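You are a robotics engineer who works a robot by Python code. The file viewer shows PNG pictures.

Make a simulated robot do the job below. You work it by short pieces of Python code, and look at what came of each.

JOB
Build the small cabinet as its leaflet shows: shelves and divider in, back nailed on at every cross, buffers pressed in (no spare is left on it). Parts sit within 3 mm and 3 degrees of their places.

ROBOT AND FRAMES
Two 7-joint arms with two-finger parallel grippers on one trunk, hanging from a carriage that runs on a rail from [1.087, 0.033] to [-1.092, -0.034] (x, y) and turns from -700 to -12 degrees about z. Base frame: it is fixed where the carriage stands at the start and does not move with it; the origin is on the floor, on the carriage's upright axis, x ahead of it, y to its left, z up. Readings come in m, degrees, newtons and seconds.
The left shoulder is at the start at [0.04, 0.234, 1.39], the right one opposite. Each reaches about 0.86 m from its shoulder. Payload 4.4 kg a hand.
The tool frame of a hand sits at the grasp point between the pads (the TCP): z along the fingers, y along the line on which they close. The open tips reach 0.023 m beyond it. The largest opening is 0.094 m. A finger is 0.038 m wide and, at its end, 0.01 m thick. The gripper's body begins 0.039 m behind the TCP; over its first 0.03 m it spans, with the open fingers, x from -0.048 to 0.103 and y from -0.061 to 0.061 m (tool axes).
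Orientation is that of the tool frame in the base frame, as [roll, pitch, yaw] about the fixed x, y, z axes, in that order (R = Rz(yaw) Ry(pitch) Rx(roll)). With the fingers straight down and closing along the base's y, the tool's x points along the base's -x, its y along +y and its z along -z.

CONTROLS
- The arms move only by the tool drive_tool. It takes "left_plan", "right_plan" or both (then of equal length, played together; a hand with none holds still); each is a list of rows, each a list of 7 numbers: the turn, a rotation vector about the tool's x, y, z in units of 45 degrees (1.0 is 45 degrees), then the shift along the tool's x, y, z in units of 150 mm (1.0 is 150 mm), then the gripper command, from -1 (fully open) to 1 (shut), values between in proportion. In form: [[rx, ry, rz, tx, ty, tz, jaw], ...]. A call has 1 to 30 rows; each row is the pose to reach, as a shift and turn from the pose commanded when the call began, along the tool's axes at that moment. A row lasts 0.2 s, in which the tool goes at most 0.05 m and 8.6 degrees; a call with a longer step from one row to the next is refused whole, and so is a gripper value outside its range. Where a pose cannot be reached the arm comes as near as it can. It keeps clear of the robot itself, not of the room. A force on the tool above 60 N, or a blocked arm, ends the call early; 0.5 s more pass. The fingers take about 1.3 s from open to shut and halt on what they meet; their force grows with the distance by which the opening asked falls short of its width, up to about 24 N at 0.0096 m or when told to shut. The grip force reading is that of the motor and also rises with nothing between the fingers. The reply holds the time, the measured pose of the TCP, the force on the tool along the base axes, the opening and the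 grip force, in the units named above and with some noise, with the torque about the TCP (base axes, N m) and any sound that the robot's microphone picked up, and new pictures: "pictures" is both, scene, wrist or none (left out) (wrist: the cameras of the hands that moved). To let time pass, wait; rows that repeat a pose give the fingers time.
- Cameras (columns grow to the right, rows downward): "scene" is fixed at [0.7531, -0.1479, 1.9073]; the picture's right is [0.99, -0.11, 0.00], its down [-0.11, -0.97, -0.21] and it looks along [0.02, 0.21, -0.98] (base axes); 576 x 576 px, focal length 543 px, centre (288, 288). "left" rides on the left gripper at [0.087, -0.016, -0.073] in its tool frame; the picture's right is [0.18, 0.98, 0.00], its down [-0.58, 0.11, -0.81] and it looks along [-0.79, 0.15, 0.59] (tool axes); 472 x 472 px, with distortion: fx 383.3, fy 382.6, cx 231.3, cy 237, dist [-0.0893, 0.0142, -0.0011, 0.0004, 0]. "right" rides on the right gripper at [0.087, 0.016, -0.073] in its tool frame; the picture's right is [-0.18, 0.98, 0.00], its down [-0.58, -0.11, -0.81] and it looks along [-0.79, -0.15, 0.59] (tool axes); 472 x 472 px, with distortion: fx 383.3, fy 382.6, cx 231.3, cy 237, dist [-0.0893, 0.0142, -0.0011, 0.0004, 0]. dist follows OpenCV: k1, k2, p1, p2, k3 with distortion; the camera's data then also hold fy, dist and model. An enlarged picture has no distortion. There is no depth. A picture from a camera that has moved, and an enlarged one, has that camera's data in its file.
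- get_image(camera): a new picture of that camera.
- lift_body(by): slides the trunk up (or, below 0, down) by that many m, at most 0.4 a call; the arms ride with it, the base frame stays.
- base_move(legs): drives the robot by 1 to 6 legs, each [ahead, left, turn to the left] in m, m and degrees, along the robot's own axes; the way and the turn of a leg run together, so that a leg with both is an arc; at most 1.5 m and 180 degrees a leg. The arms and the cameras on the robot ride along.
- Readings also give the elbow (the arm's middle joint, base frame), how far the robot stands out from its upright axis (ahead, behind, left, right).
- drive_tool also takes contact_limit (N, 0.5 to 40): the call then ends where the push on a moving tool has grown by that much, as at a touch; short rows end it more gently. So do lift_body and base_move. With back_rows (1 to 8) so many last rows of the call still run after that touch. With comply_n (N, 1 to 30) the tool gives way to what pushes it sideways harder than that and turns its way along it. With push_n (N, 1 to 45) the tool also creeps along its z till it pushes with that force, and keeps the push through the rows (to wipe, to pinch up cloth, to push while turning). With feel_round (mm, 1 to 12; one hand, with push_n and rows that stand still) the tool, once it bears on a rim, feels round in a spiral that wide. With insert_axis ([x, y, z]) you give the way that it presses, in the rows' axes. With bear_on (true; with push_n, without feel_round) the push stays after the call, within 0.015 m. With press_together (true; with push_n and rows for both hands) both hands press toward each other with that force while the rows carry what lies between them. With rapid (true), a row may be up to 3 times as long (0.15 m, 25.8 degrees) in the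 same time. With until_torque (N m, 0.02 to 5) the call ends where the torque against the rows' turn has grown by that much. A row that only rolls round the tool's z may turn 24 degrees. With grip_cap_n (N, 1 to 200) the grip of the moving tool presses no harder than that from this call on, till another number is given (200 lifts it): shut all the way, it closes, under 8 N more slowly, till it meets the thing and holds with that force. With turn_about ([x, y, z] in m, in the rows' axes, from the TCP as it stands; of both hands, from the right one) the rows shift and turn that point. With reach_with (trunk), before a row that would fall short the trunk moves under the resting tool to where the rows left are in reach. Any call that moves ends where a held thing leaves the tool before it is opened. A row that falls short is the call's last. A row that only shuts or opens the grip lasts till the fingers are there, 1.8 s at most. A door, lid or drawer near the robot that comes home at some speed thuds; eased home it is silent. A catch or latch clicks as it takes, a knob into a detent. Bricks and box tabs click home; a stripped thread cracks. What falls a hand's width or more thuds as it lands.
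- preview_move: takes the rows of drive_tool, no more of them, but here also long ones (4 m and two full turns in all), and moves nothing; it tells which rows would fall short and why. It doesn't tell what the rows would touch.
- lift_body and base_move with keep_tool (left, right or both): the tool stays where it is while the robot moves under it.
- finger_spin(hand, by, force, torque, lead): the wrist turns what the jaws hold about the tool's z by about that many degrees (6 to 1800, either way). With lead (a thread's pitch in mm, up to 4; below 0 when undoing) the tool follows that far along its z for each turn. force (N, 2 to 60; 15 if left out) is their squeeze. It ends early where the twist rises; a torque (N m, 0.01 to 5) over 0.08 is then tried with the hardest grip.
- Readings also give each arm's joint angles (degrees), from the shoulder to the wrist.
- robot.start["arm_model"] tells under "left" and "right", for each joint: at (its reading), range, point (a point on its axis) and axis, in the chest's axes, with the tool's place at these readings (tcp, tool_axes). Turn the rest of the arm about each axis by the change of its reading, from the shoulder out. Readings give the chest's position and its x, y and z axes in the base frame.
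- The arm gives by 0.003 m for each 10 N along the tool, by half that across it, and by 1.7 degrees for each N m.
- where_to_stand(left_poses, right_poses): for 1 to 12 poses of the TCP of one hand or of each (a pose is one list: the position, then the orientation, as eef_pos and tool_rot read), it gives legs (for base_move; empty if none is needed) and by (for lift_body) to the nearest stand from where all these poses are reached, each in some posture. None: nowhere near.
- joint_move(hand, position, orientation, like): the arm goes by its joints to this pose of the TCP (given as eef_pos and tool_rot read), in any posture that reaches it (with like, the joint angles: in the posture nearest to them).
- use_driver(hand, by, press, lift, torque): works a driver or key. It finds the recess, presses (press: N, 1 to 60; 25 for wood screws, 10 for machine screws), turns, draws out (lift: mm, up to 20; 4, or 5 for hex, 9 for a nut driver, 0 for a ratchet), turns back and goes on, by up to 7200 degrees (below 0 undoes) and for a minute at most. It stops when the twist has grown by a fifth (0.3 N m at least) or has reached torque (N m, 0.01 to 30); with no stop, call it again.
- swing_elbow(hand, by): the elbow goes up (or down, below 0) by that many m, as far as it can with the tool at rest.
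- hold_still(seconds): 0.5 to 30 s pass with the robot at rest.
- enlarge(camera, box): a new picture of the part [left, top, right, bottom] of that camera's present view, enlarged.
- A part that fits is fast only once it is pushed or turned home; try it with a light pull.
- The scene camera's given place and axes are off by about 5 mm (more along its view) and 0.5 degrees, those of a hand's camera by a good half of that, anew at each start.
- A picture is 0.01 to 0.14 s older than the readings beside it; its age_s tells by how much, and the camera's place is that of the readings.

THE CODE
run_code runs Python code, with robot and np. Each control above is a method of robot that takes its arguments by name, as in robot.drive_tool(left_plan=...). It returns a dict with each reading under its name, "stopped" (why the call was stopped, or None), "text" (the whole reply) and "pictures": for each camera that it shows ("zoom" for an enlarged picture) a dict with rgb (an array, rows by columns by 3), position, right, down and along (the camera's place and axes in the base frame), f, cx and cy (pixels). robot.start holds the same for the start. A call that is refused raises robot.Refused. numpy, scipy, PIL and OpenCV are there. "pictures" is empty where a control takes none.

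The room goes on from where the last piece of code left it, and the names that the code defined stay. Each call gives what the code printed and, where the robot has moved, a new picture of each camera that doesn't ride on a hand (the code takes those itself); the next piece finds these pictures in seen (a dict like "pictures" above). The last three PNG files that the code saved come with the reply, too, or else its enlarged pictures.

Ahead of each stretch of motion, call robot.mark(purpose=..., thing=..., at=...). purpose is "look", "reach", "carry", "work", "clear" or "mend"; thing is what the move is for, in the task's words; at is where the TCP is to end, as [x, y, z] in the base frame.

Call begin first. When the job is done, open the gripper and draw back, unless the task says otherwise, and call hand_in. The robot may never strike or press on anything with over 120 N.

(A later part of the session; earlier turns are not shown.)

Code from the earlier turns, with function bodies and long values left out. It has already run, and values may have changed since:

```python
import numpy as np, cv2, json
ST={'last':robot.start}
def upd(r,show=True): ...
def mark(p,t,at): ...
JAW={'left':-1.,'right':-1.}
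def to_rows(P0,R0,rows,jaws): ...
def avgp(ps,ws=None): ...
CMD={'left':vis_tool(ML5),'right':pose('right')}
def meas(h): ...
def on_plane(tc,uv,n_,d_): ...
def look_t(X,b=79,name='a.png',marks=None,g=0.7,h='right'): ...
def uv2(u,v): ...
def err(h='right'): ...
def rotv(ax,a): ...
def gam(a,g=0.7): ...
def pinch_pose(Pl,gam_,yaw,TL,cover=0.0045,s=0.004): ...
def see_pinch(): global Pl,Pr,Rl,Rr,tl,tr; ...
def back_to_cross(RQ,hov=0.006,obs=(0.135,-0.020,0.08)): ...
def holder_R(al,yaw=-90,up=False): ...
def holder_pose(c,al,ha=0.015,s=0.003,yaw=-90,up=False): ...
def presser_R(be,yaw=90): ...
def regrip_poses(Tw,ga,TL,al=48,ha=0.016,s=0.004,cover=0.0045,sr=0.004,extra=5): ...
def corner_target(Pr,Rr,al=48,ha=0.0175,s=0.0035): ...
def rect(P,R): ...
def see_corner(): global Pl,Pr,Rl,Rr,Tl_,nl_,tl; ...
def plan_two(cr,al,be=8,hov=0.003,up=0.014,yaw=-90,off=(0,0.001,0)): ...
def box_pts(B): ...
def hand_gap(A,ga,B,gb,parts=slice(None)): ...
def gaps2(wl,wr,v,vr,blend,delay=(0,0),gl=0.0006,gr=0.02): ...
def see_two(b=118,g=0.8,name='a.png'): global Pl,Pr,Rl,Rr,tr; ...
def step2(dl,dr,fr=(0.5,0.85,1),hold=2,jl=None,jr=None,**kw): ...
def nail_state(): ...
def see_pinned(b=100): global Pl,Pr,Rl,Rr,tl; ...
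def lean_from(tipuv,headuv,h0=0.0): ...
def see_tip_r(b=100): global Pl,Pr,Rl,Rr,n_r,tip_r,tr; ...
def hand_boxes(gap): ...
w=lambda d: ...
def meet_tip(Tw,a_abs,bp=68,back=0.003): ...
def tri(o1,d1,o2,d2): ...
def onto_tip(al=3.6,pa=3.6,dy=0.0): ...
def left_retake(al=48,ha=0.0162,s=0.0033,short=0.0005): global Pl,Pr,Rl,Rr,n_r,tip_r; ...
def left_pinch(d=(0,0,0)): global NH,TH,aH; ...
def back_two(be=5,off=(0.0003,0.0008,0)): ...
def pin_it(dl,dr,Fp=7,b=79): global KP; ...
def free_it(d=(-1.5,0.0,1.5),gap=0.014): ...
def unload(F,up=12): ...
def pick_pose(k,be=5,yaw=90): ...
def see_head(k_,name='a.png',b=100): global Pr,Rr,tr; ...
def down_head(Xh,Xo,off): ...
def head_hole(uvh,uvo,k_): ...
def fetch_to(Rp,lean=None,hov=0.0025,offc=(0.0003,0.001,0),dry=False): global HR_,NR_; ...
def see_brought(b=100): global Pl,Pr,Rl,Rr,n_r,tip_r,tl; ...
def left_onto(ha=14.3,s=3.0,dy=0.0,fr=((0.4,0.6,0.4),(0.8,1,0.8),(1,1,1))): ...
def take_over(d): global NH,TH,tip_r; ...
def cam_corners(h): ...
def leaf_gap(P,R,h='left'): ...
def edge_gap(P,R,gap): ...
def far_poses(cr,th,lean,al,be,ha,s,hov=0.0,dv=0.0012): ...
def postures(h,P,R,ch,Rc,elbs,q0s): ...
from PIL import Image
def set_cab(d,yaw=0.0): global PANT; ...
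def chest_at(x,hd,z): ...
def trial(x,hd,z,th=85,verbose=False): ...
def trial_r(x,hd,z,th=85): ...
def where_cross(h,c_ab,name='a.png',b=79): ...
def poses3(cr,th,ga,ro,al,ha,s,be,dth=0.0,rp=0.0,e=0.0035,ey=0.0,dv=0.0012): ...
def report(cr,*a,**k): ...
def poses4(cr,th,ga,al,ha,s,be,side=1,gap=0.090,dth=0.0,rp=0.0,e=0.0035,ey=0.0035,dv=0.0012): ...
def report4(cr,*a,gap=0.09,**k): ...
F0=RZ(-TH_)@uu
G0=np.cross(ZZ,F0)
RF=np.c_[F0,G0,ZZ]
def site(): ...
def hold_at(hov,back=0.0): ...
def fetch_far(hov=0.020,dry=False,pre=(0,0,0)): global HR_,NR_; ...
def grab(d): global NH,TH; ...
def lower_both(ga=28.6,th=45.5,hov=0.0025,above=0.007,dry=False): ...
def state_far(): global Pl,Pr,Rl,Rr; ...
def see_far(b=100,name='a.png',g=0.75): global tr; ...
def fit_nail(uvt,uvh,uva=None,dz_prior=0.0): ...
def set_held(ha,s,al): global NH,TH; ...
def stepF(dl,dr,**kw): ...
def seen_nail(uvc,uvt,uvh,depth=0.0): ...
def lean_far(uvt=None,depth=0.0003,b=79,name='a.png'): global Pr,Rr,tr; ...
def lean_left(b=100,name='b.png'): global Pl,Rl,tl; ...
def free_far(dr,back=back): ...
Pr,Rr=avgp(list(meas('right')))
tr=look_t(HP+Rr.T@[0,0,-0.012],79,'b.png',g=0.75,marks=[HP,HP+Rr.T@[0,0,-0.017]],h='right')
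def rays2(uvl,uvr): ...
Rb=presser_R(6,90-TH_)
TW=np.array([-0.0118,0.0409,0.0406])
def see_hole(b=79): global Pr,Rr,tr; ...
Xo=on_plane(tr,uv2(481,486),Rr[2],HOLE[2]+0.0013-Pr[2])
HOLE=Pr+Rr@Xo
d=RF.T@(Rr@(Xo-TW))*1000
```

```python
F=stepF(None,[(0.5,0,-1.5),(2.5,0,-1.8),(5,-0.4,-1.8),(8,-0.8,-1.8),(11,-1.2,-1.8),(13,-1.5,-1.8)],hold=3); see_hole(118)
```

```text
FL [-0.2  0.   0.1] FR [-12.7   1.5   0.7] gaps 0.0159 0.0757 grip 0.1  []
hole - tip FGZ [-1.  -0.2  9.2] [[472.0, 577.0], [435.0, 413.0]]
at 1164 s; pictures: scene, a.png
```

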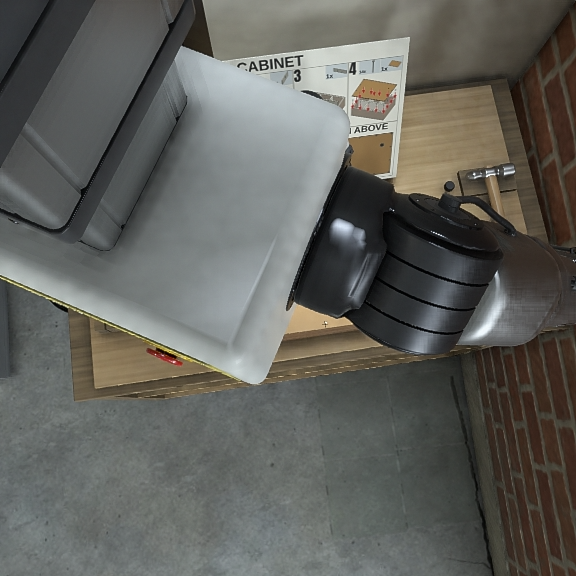

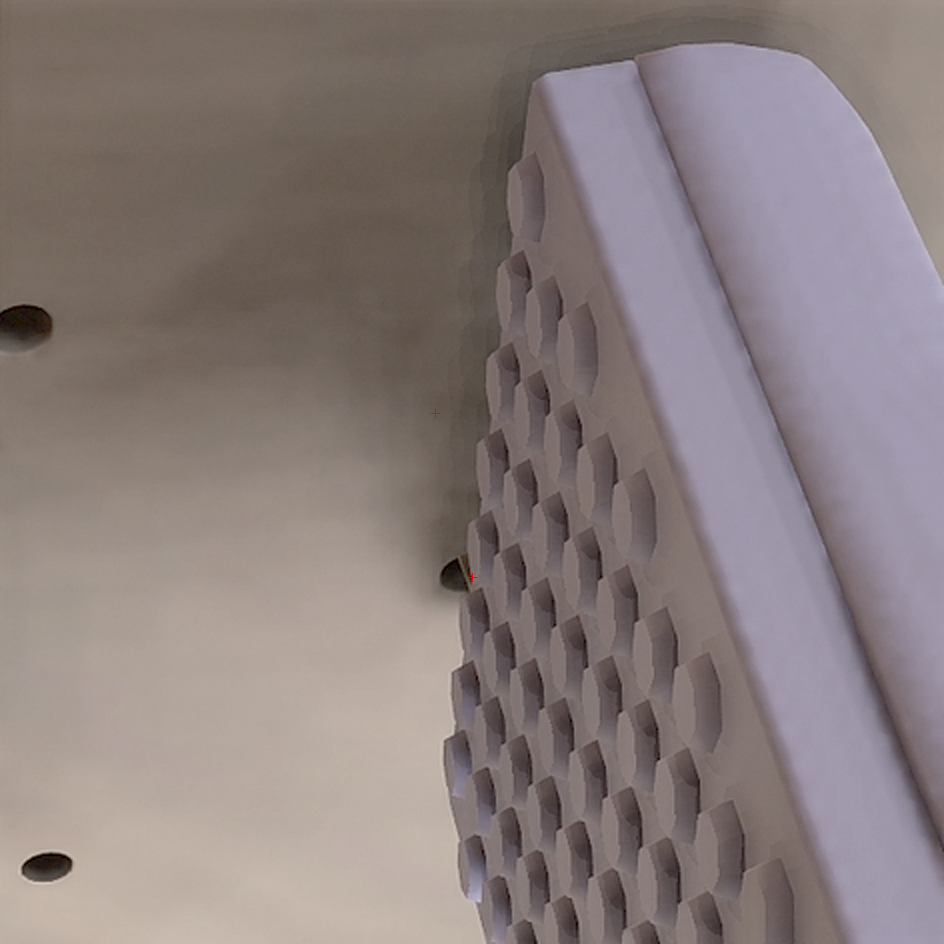

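```python
F=stepF(None,[(2,-0.3,0.6),(4,-0.6,1.2),(6,-0.9,1.8),(8,-1.2,2.4)],hold=3); see_hole(118)
```

```text
FL [-0.2  0.1 -0.3] FR [-13.1   3.3  -2.8] gaps 0.0159 0.0755 grip 0.0  []
hole - tip FGZ [-8.1  0.1  6.9] [[460.0, 605.0], [451.0, 381.0]]
at 1165 s; pictures: scene, a.png
```

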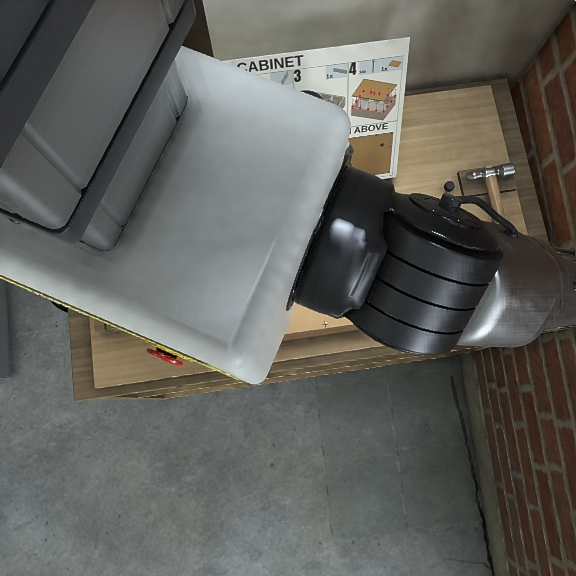

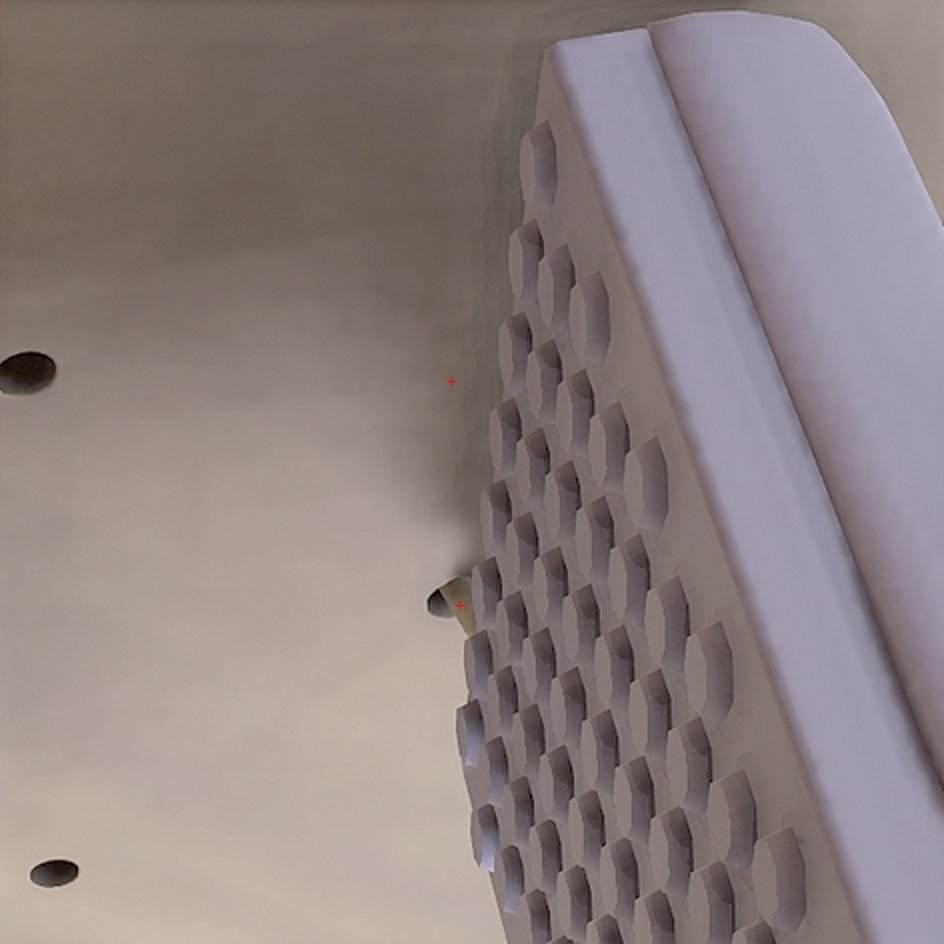

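```python
F=stepF(None,[(1.2,0.6,0.3),(2.5,1.2,0.6),(4,1.5,1.0)],hold=4); see_hole(118)
```

```text
FL [ 0.2 -0.2 -0.1] FR [-13.2   0.7  -0.5] gaps 0.0159 0.0759 grip 0.1  []
hole - tip FGZ [-13.8   0.3   4.6] [[447.0, 616.0], [460.0, 358.0]]
at 1167 s; pictures: scene, a.png
```

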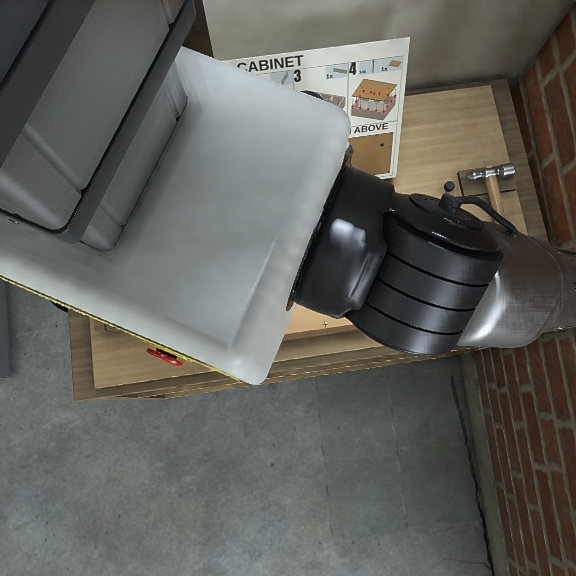

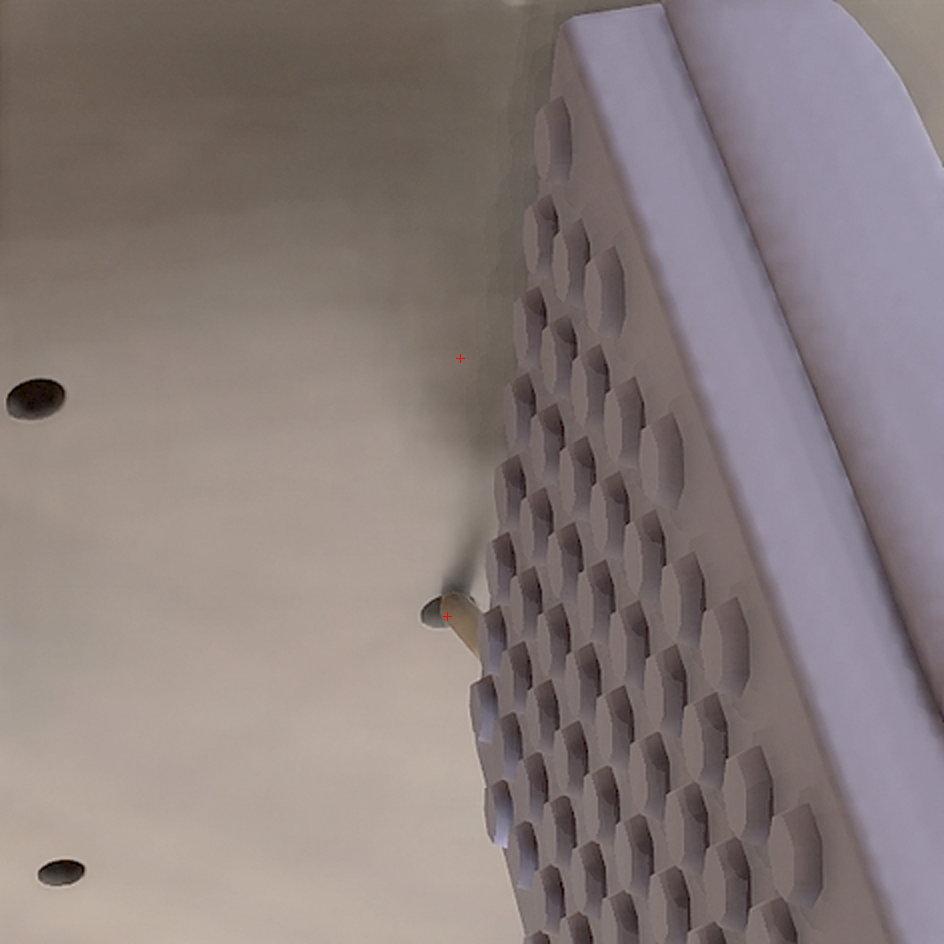

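```python
F=stepF(None,[(0.5,0,0.8),(1.0,0,1.6),(1.5,0,2.4),(2.0,0,3.0)],hold=4); see_hole(118)
```

```text
FL [0.3 0.  0. ] FR [-12.4   1.1  -3.2] gaps 0.0159 0.0758 grip 0.1  []
hole - tip FGZ [-15.4   0.1   4.8] [[449.0, 623.0], [460.0, 342.0]]
at 1169 s; pictures: scene, a.png
```

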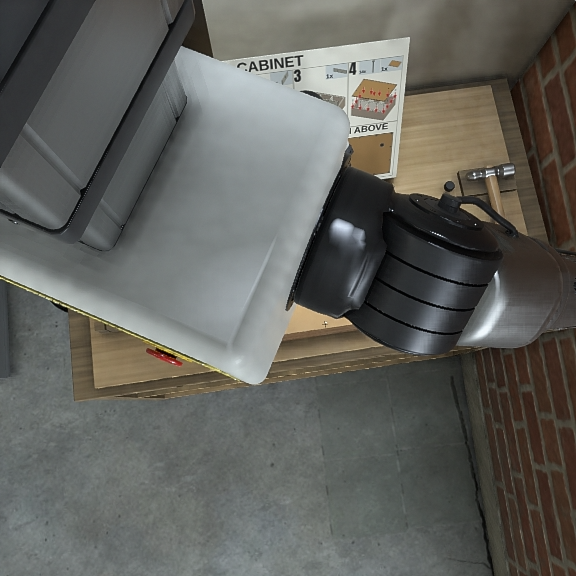

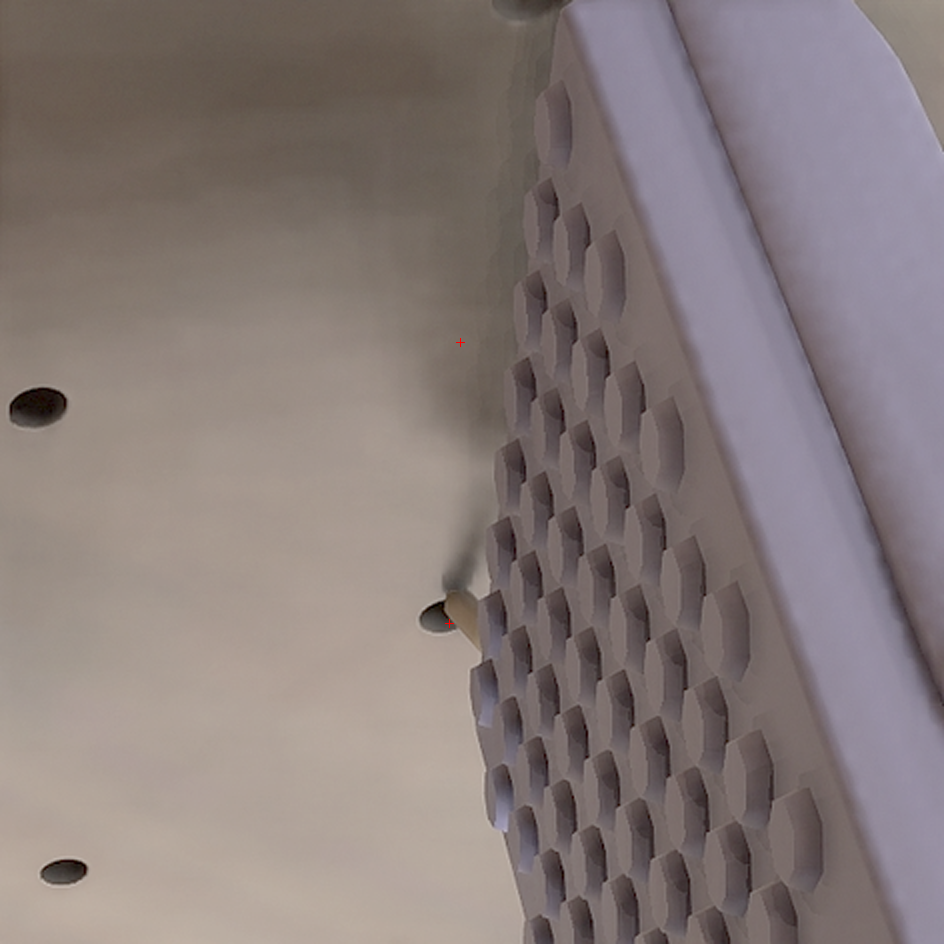

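```python
F=stepF(None,[(0.8,0,-0.4),(1.6,0,-0.8),(2.4,0,-1.1),(3.2,0,-1.3)],hold=4); see_hole(118); print(ST['last']['right_wrist_torque'])
```

```text
FL [ 0.2 -0.1  0.1] FR [-13.1   0.3  -1.6] gaps 0.0159 0.0756 grip 0.1  []
hole - tip FGZ [-17.    0.    5.5] [[451.0, 637.0], [460.0, 326.0]]
[0.3, 0.23, -0.56]
at 1171 s; pictures: scene, a.png
```

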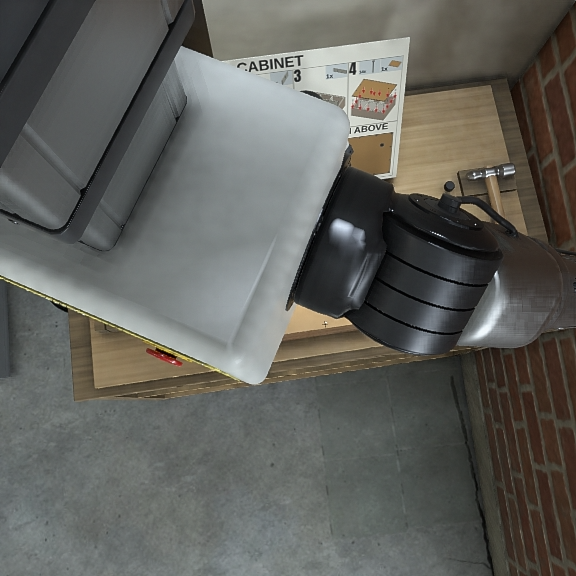

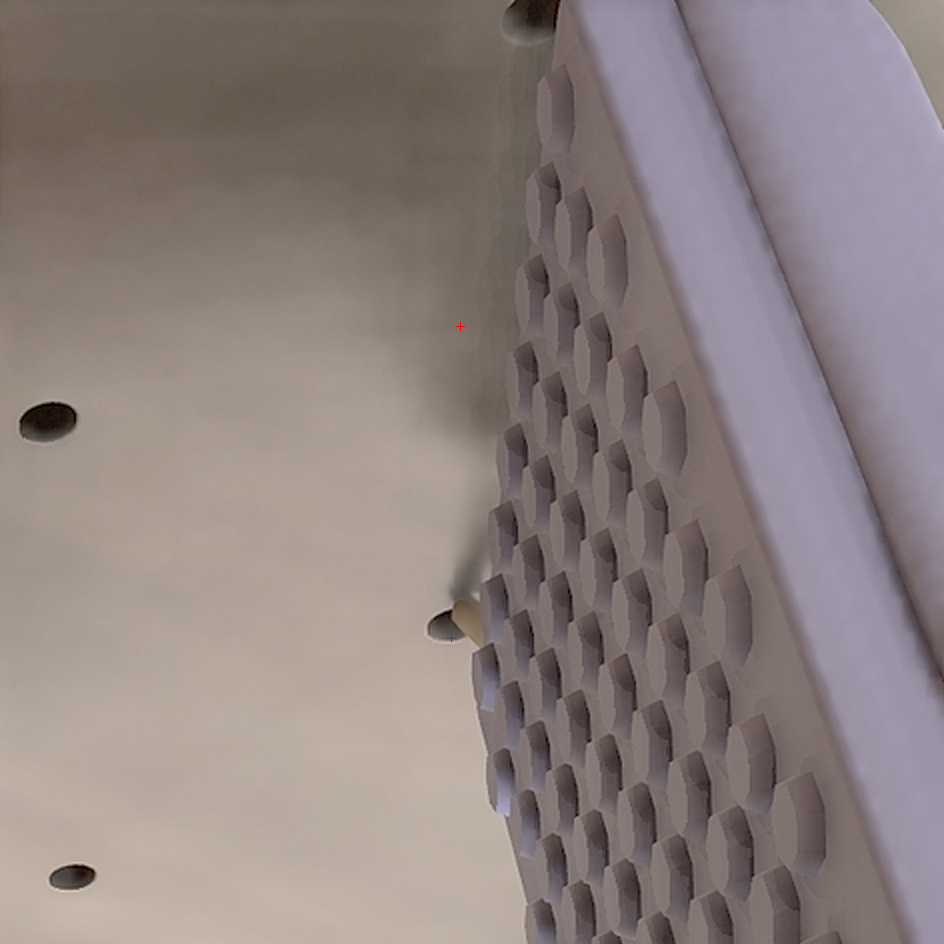

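```python
F=stepF(None,[(1,0,-0.2),(2,0,-0.4),(3,0,-0.5),(4,0,-0.6)],hold=4); see_hole(118); print((RF.T@np.array(ST['last']['right_wrist_torque'])).round(2))
```

```text
FL [-0.   0.5  0.2] FR [-16.3   1.5  -4.4] gaps 0.0159 0.0755 grip 0.1  []
hole - tip FGZ [-18.2   0.4   5.7] [[443.0, 646.0], [460.0, 318.0]]
[ 0.21  0.38 -0.73]
at 1172 s; pictures: scene, a.png
```

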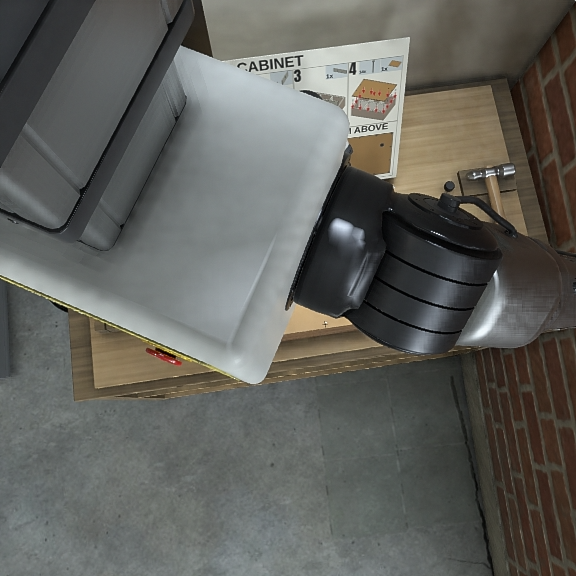

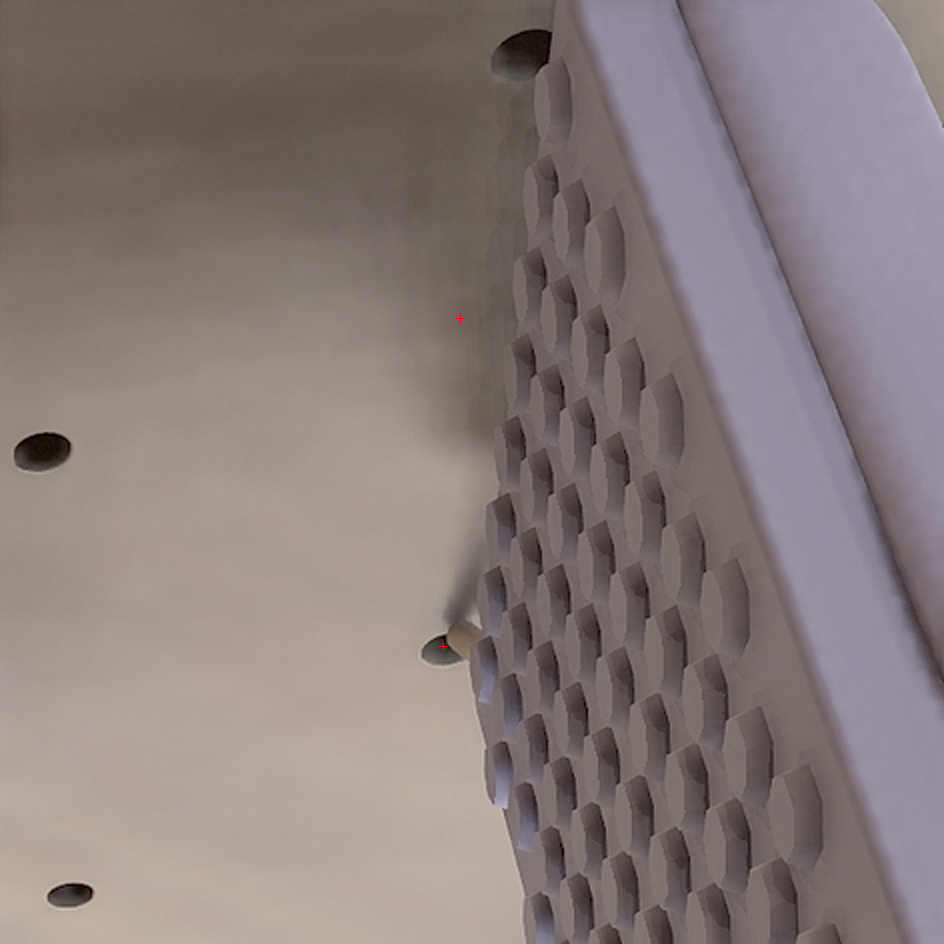

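```python
F=stepF(None,[(1.2,0,-0.4),(2.4,0,-0.7),(3.6,0,-0.9),(5,0,-1.0)],hold=4); see_hole(118); print((RF.T@np.array(ST['last']['right_wrist_torque'])).round(2))
```

```text
FL [-0.4  0.1 -0. ] FR [-2.6 -0.  -0.3] gaps 0.0159 0.076 grip 0.0  []
hole - tip FGZ [-39.    1.4   4.8] [[426.0, 733.0], [502.0, 182.0]]
[ 0.04 -0.06  0.01]
at 1174 s; pictures: scene, a.png
```

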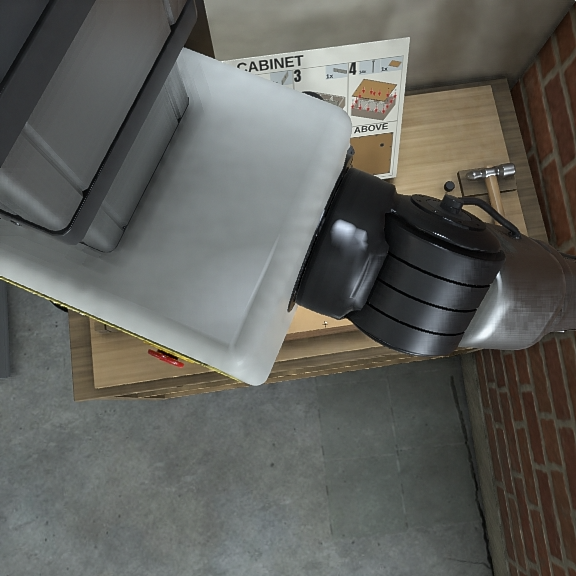

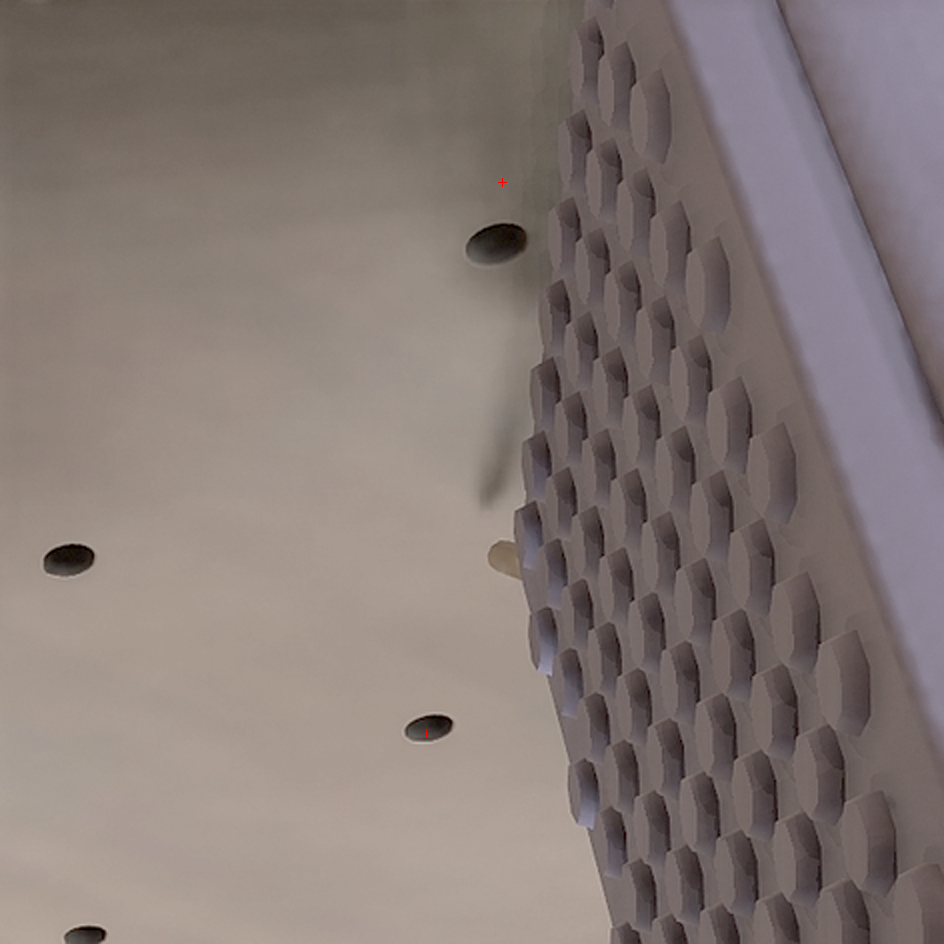

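```python
Pr,Rr=avgp(list(meas('right'))); print((err()*1000).round(1))
tr=look_t(np.array([-0.026,0.041,0.035]),50,'a.png',g=0.55,marks=[[-0.019,0.038,0.023],[-0.019,0.041,0.023]])
Image.fromarray(gam(robot.get_image(camera='right')['pictures']['right']['rgb'],0.7)).resize((944,944),Image.BICUBIC).save('b.png')
print(Pr[2]-HOLE[2],tr['position'])
```

```text
[-0.9  0.9 -0.5]
0.03443817114784942 [ 0.0853  0.0134 -0.0694]
at 1174 s; pictures: a.png, b.png
```

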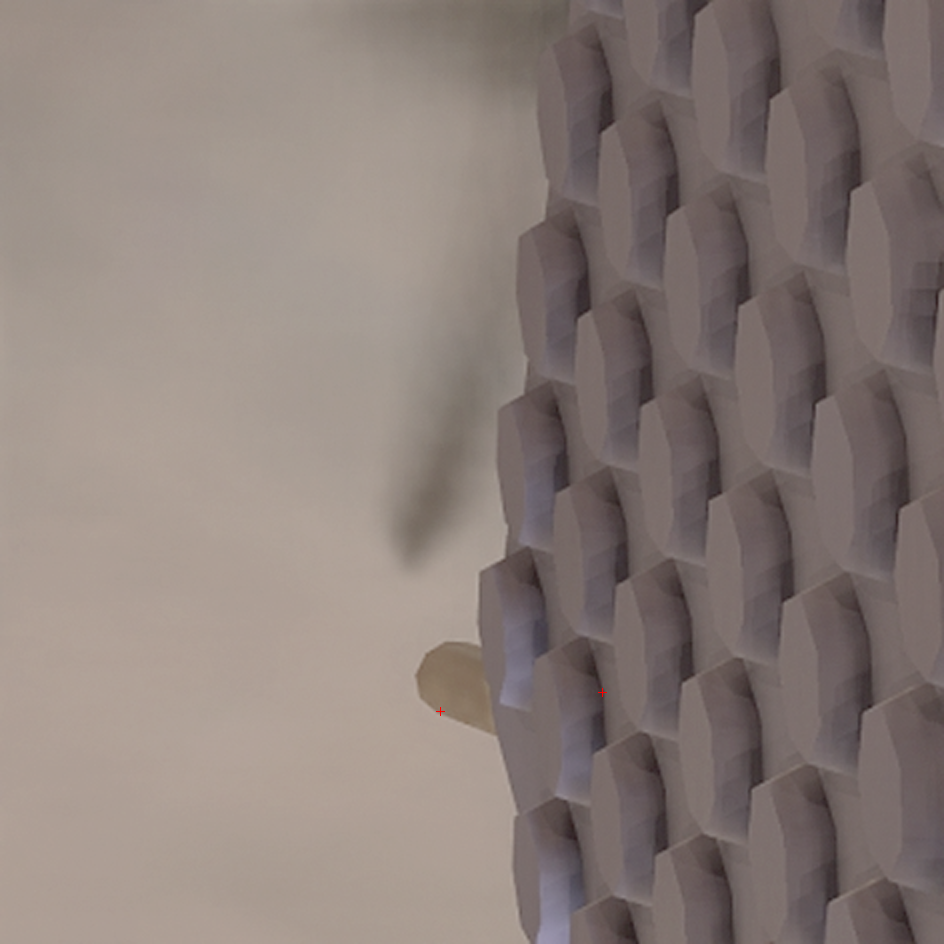

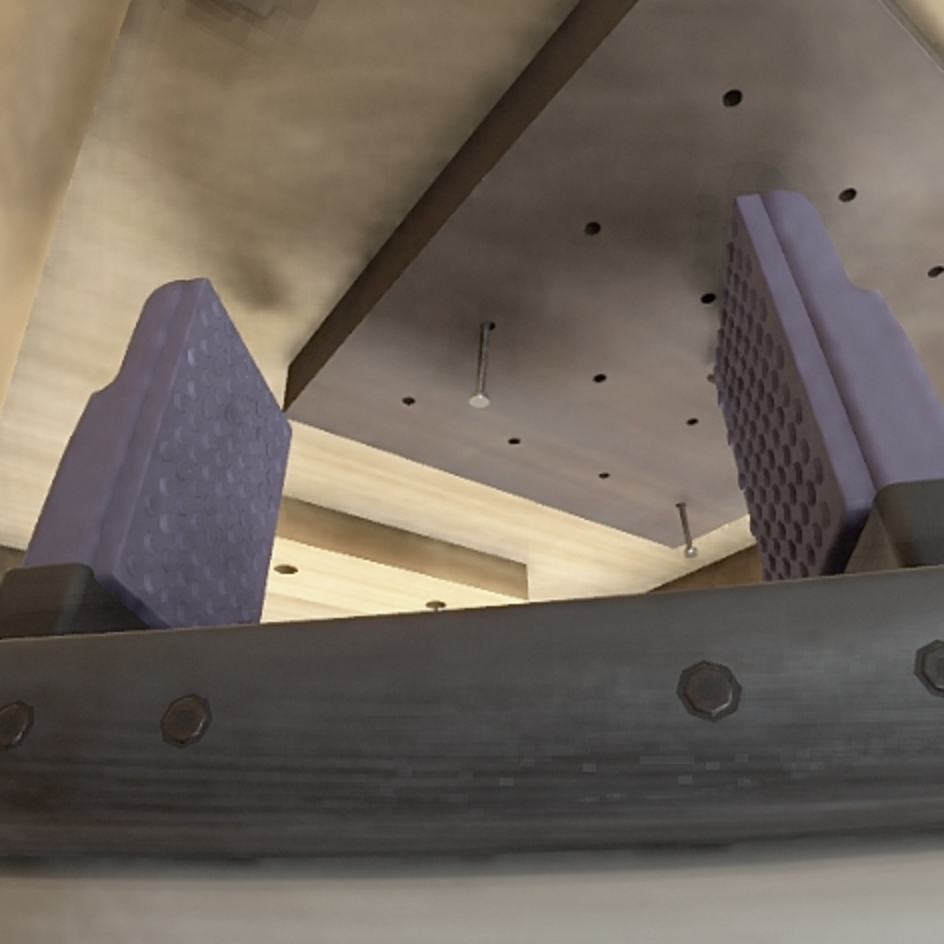

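```python
TW0=TW.copy(); TW=on_plane(tr,uv2(440,675),np.array([0,0,1.]),0.035); print((TW*1000).round(1))
mark('mend','nail',CMD['right'][0]-F0*0.019)
F=stepF(None,[(-5,0.5,0),(-11,1.2,-0.2),(-16,1.5,-0.8),(-18.5,1.5,-1.8)],hold=3); see_hole(60)
```

```text
[-31.4  41.1  35. ]
FL [ 0.  -0.3 -0.1] FR [ 0.2 -0.2 -0.2] gaps 0.0159 0.076 grip 0.1  []
hole - tip FGZ [-1.9 -0.3 -0.3] [[464.0, 507.0], [460.0, 472.0]]
at 1176 s; pictures: scene, a.png
```

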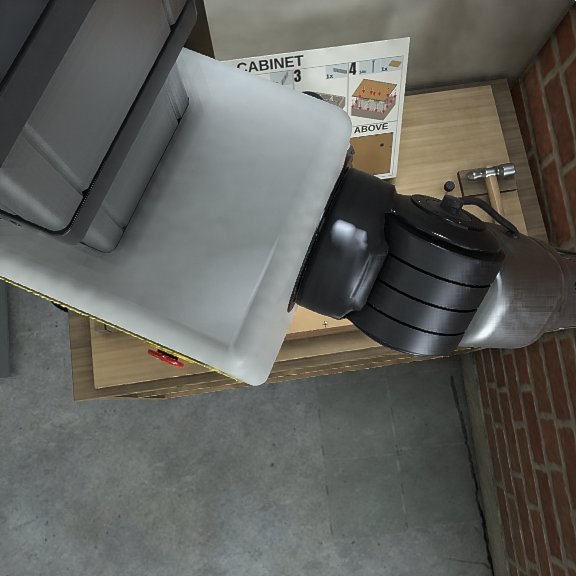

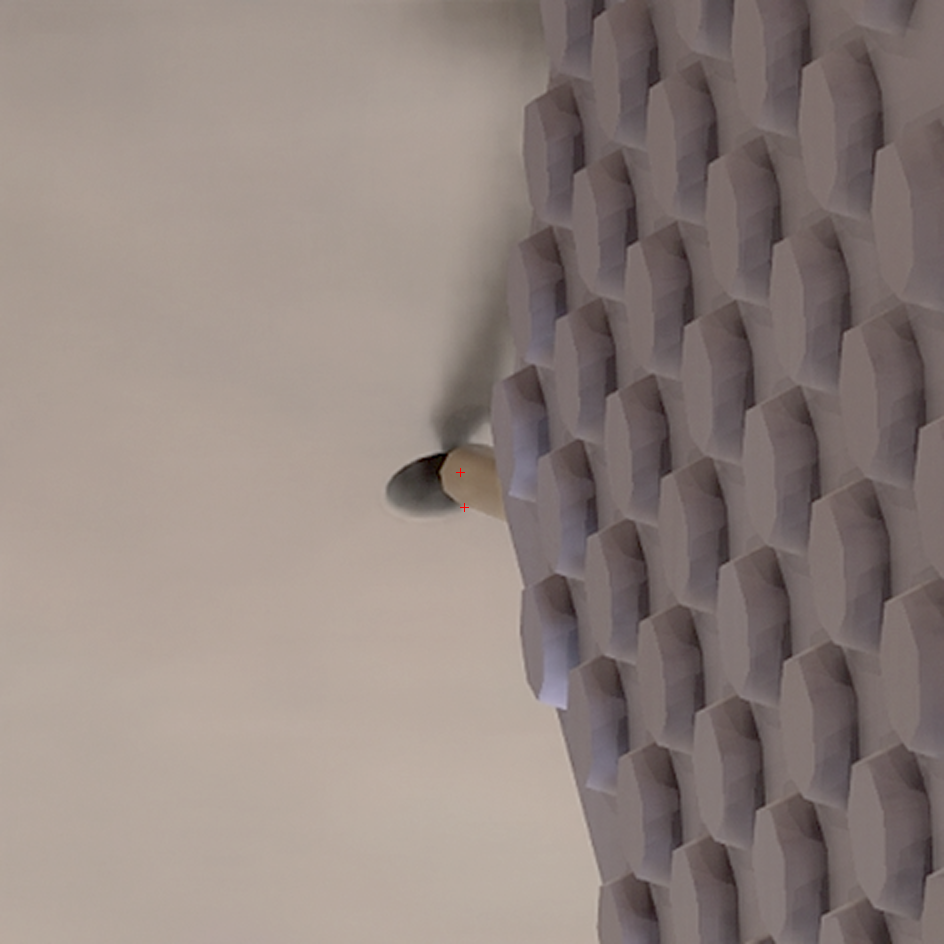

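```python
F=stepF(None,[(-0.6,0.8,-0.3),(-1.6,0.8,-1.5),(-2.8,0.8,-2.4),(-6,1.2,-2.9),(-10,1.8,-3.1),(-14,2.4,-3.2),(-18,2.8,-3.2),(-21,3.0,-3.2)],hold=3); see_hole(79); print((RF.T@np.array(ST['last']['right_wrist_torque'])).round(2))
```

```text
FL [0.  0.1 0.2] FR [18.8 -1.4  5.3] gaps 0.0159 0.0763 grip 0.0  []
hole - tip FGZ [ 3.3 -1.6 -0.4] [[489.0, 451.0], [430.0, 527.0]]
[-0.3  -0.42  0.87]
at 1178 s; pictures: scene, a.png
```

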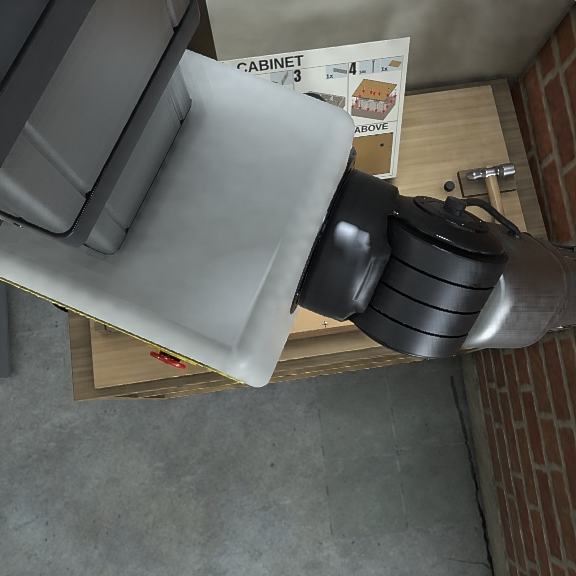

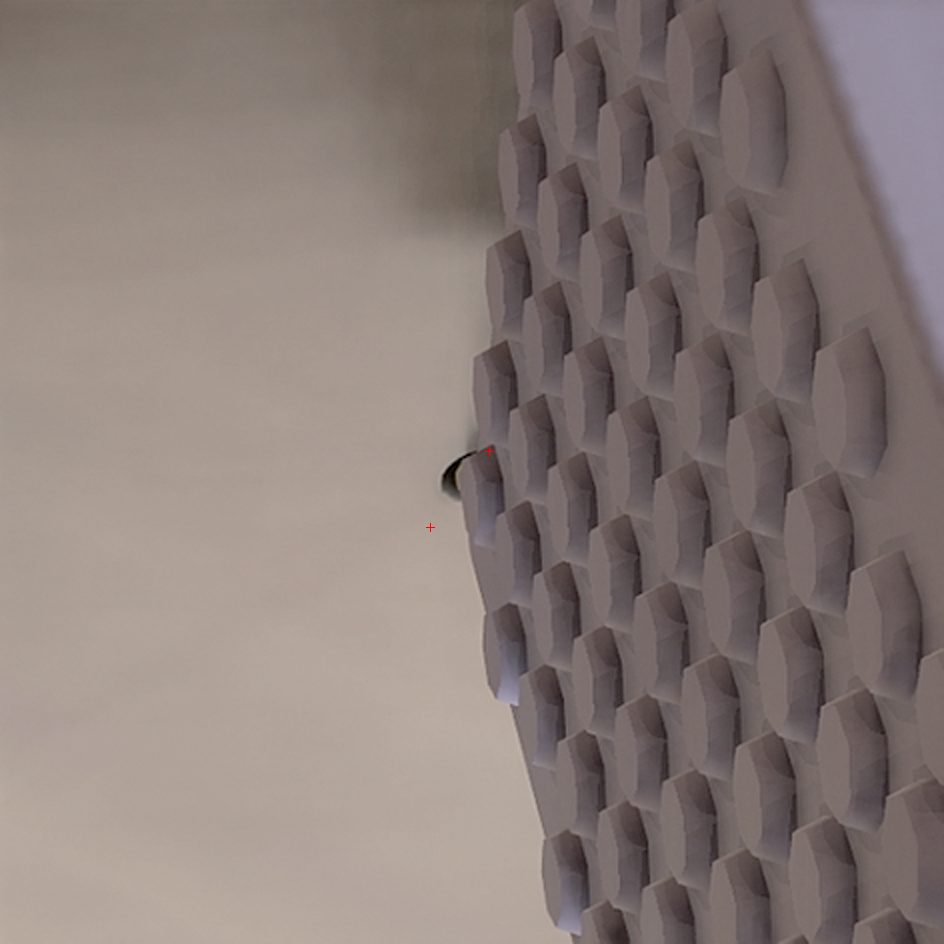

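```python
F=stepF(None,[(-1.5,0.2,0.8),(-3.5,0.4,1.6),(-5.5,0.6,2.4),(-7,0.8,3.0)],hold=3); see_hole(79); print((RF.T@np.array(ST['last']['right_wrist_torque'])).round(2))
```

```text
FL [ 0.   0.1 -0.1] FR [19.8 -2.3  7.5] gaps 0.0159 0.0767 grip 0.0  []
hole - tip FGZ [ 9.1 -0.9 -3. ] [[473.0, 358.0], [429.0, 609.0]]
[-0.39 -0.5   0.9 ]
at 1179 s; pictures: scene, a.png
```

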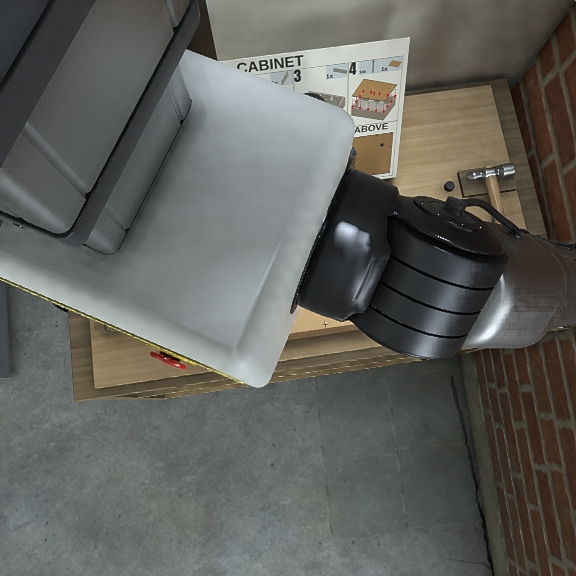

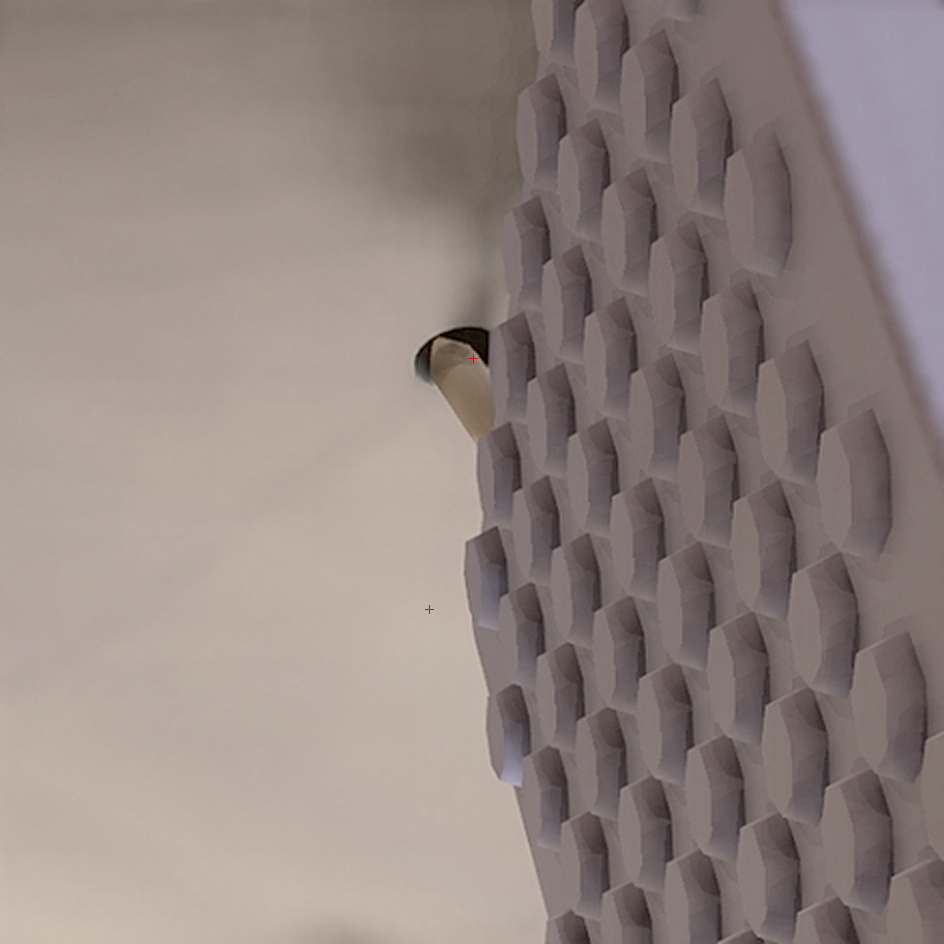

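```python
F=stepF(None,[(-2,0.3,-0.6),(-4,0.5,-1.3),(-6,0.5,-2.0),(-7.5,0.4,-2.6)],hold=3); see_hole(79); print((RF.T@np.array(ST['last']['right_wrist_torque'])).round(2))
```

```text
FL [0.  0.  0.1] FR [18.  -2.7  9.4] gaps 0.0159 0.0767 grip 0.1  []
hole - tip FGZ [18.5 -0.8 -1.3] [[504.0, 274.0], [417.0, 691.0]]
[-0.5  -0.47  0.81]
at 1181 s; pictures: scene, a.png
```

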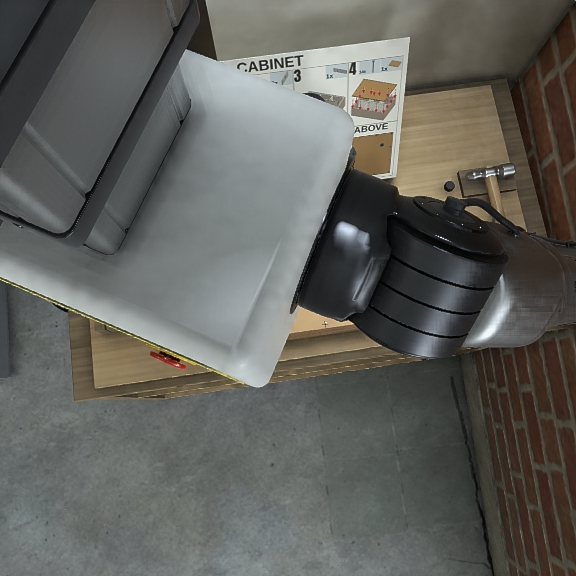

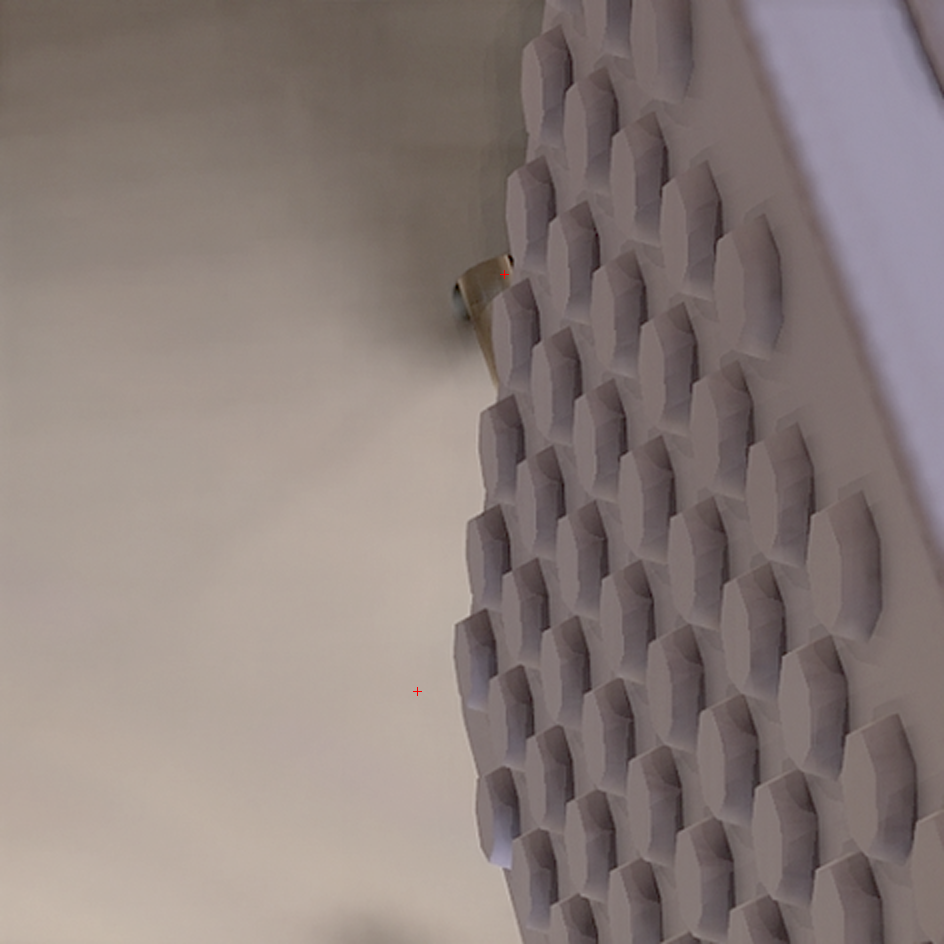

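```python
HW=np.array([-0.0138,0.041,0.0160]); TW=TW0.copy()
def rock(pts,hold=3,piv=HW,**kw):
    """rows of (F,G,Z in mm, pitch in deg) about the nail's head"""
    P,R=CMD['right']; X=P+R@piv; rows=[]
    for p_ in pts:
        Rn=rotv(G0,p_[3])@R; rows.append((X+RF@np.array(p_[:3])*0.001-Rn@piv,Rn))
    rows+=[rows[-1]]*hold
    r=robot.drive_tool(right_plan=to_rows(P,R,rows,[JAW['right']]*len(rows)),pictures='none',**kw); upd(r,False); CMD['right']=rows[-1]
    Pm,Rm=avgp(list(meas('right'))); F=RF.T@np.array(r.get('right_mean force',r['right_contact_force']))
    print('F',F.round(1),'M',(RF.T@np.array(r['right_wrist_torque'])).round(2),'head - hole',(RF.T@(Pm+Rm@HW-HOLE)*1000).round(1),'pitch',np.degrees(np.arcsin(-Rm[:,2]@F0)).round(1),'low corner',((Pm+Rm@[0.019,0.041,0.023]-HOLE)[2]*1000).round(1),r['stopped'] or ''); return F
print(np.degrees(np.arcsin(-(rotv(G0,5)@Rb)[:,2]@F0)))
F=rock([(5,-1,0,-1),(10,-2,0,-2),(15,-3.5,0,-3),(19,-4.8,-0.3,-4),(21,-5.2,-0.6,-4)]); see_hole(79)
```

```text
10.999999999999998
F [-3.7  2.1 -0.6] M [ 0.09  0.11 -0.24] head - hole [ 0.9  0.4 15.1] pitch 2.4 low corner 6.8 
hole - tip FGZ [-1.9 -0.6  9.5] [[492.0, 629.0], [420.0, 370.0]]
at 1183 s; pictures: scene, a.png
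```

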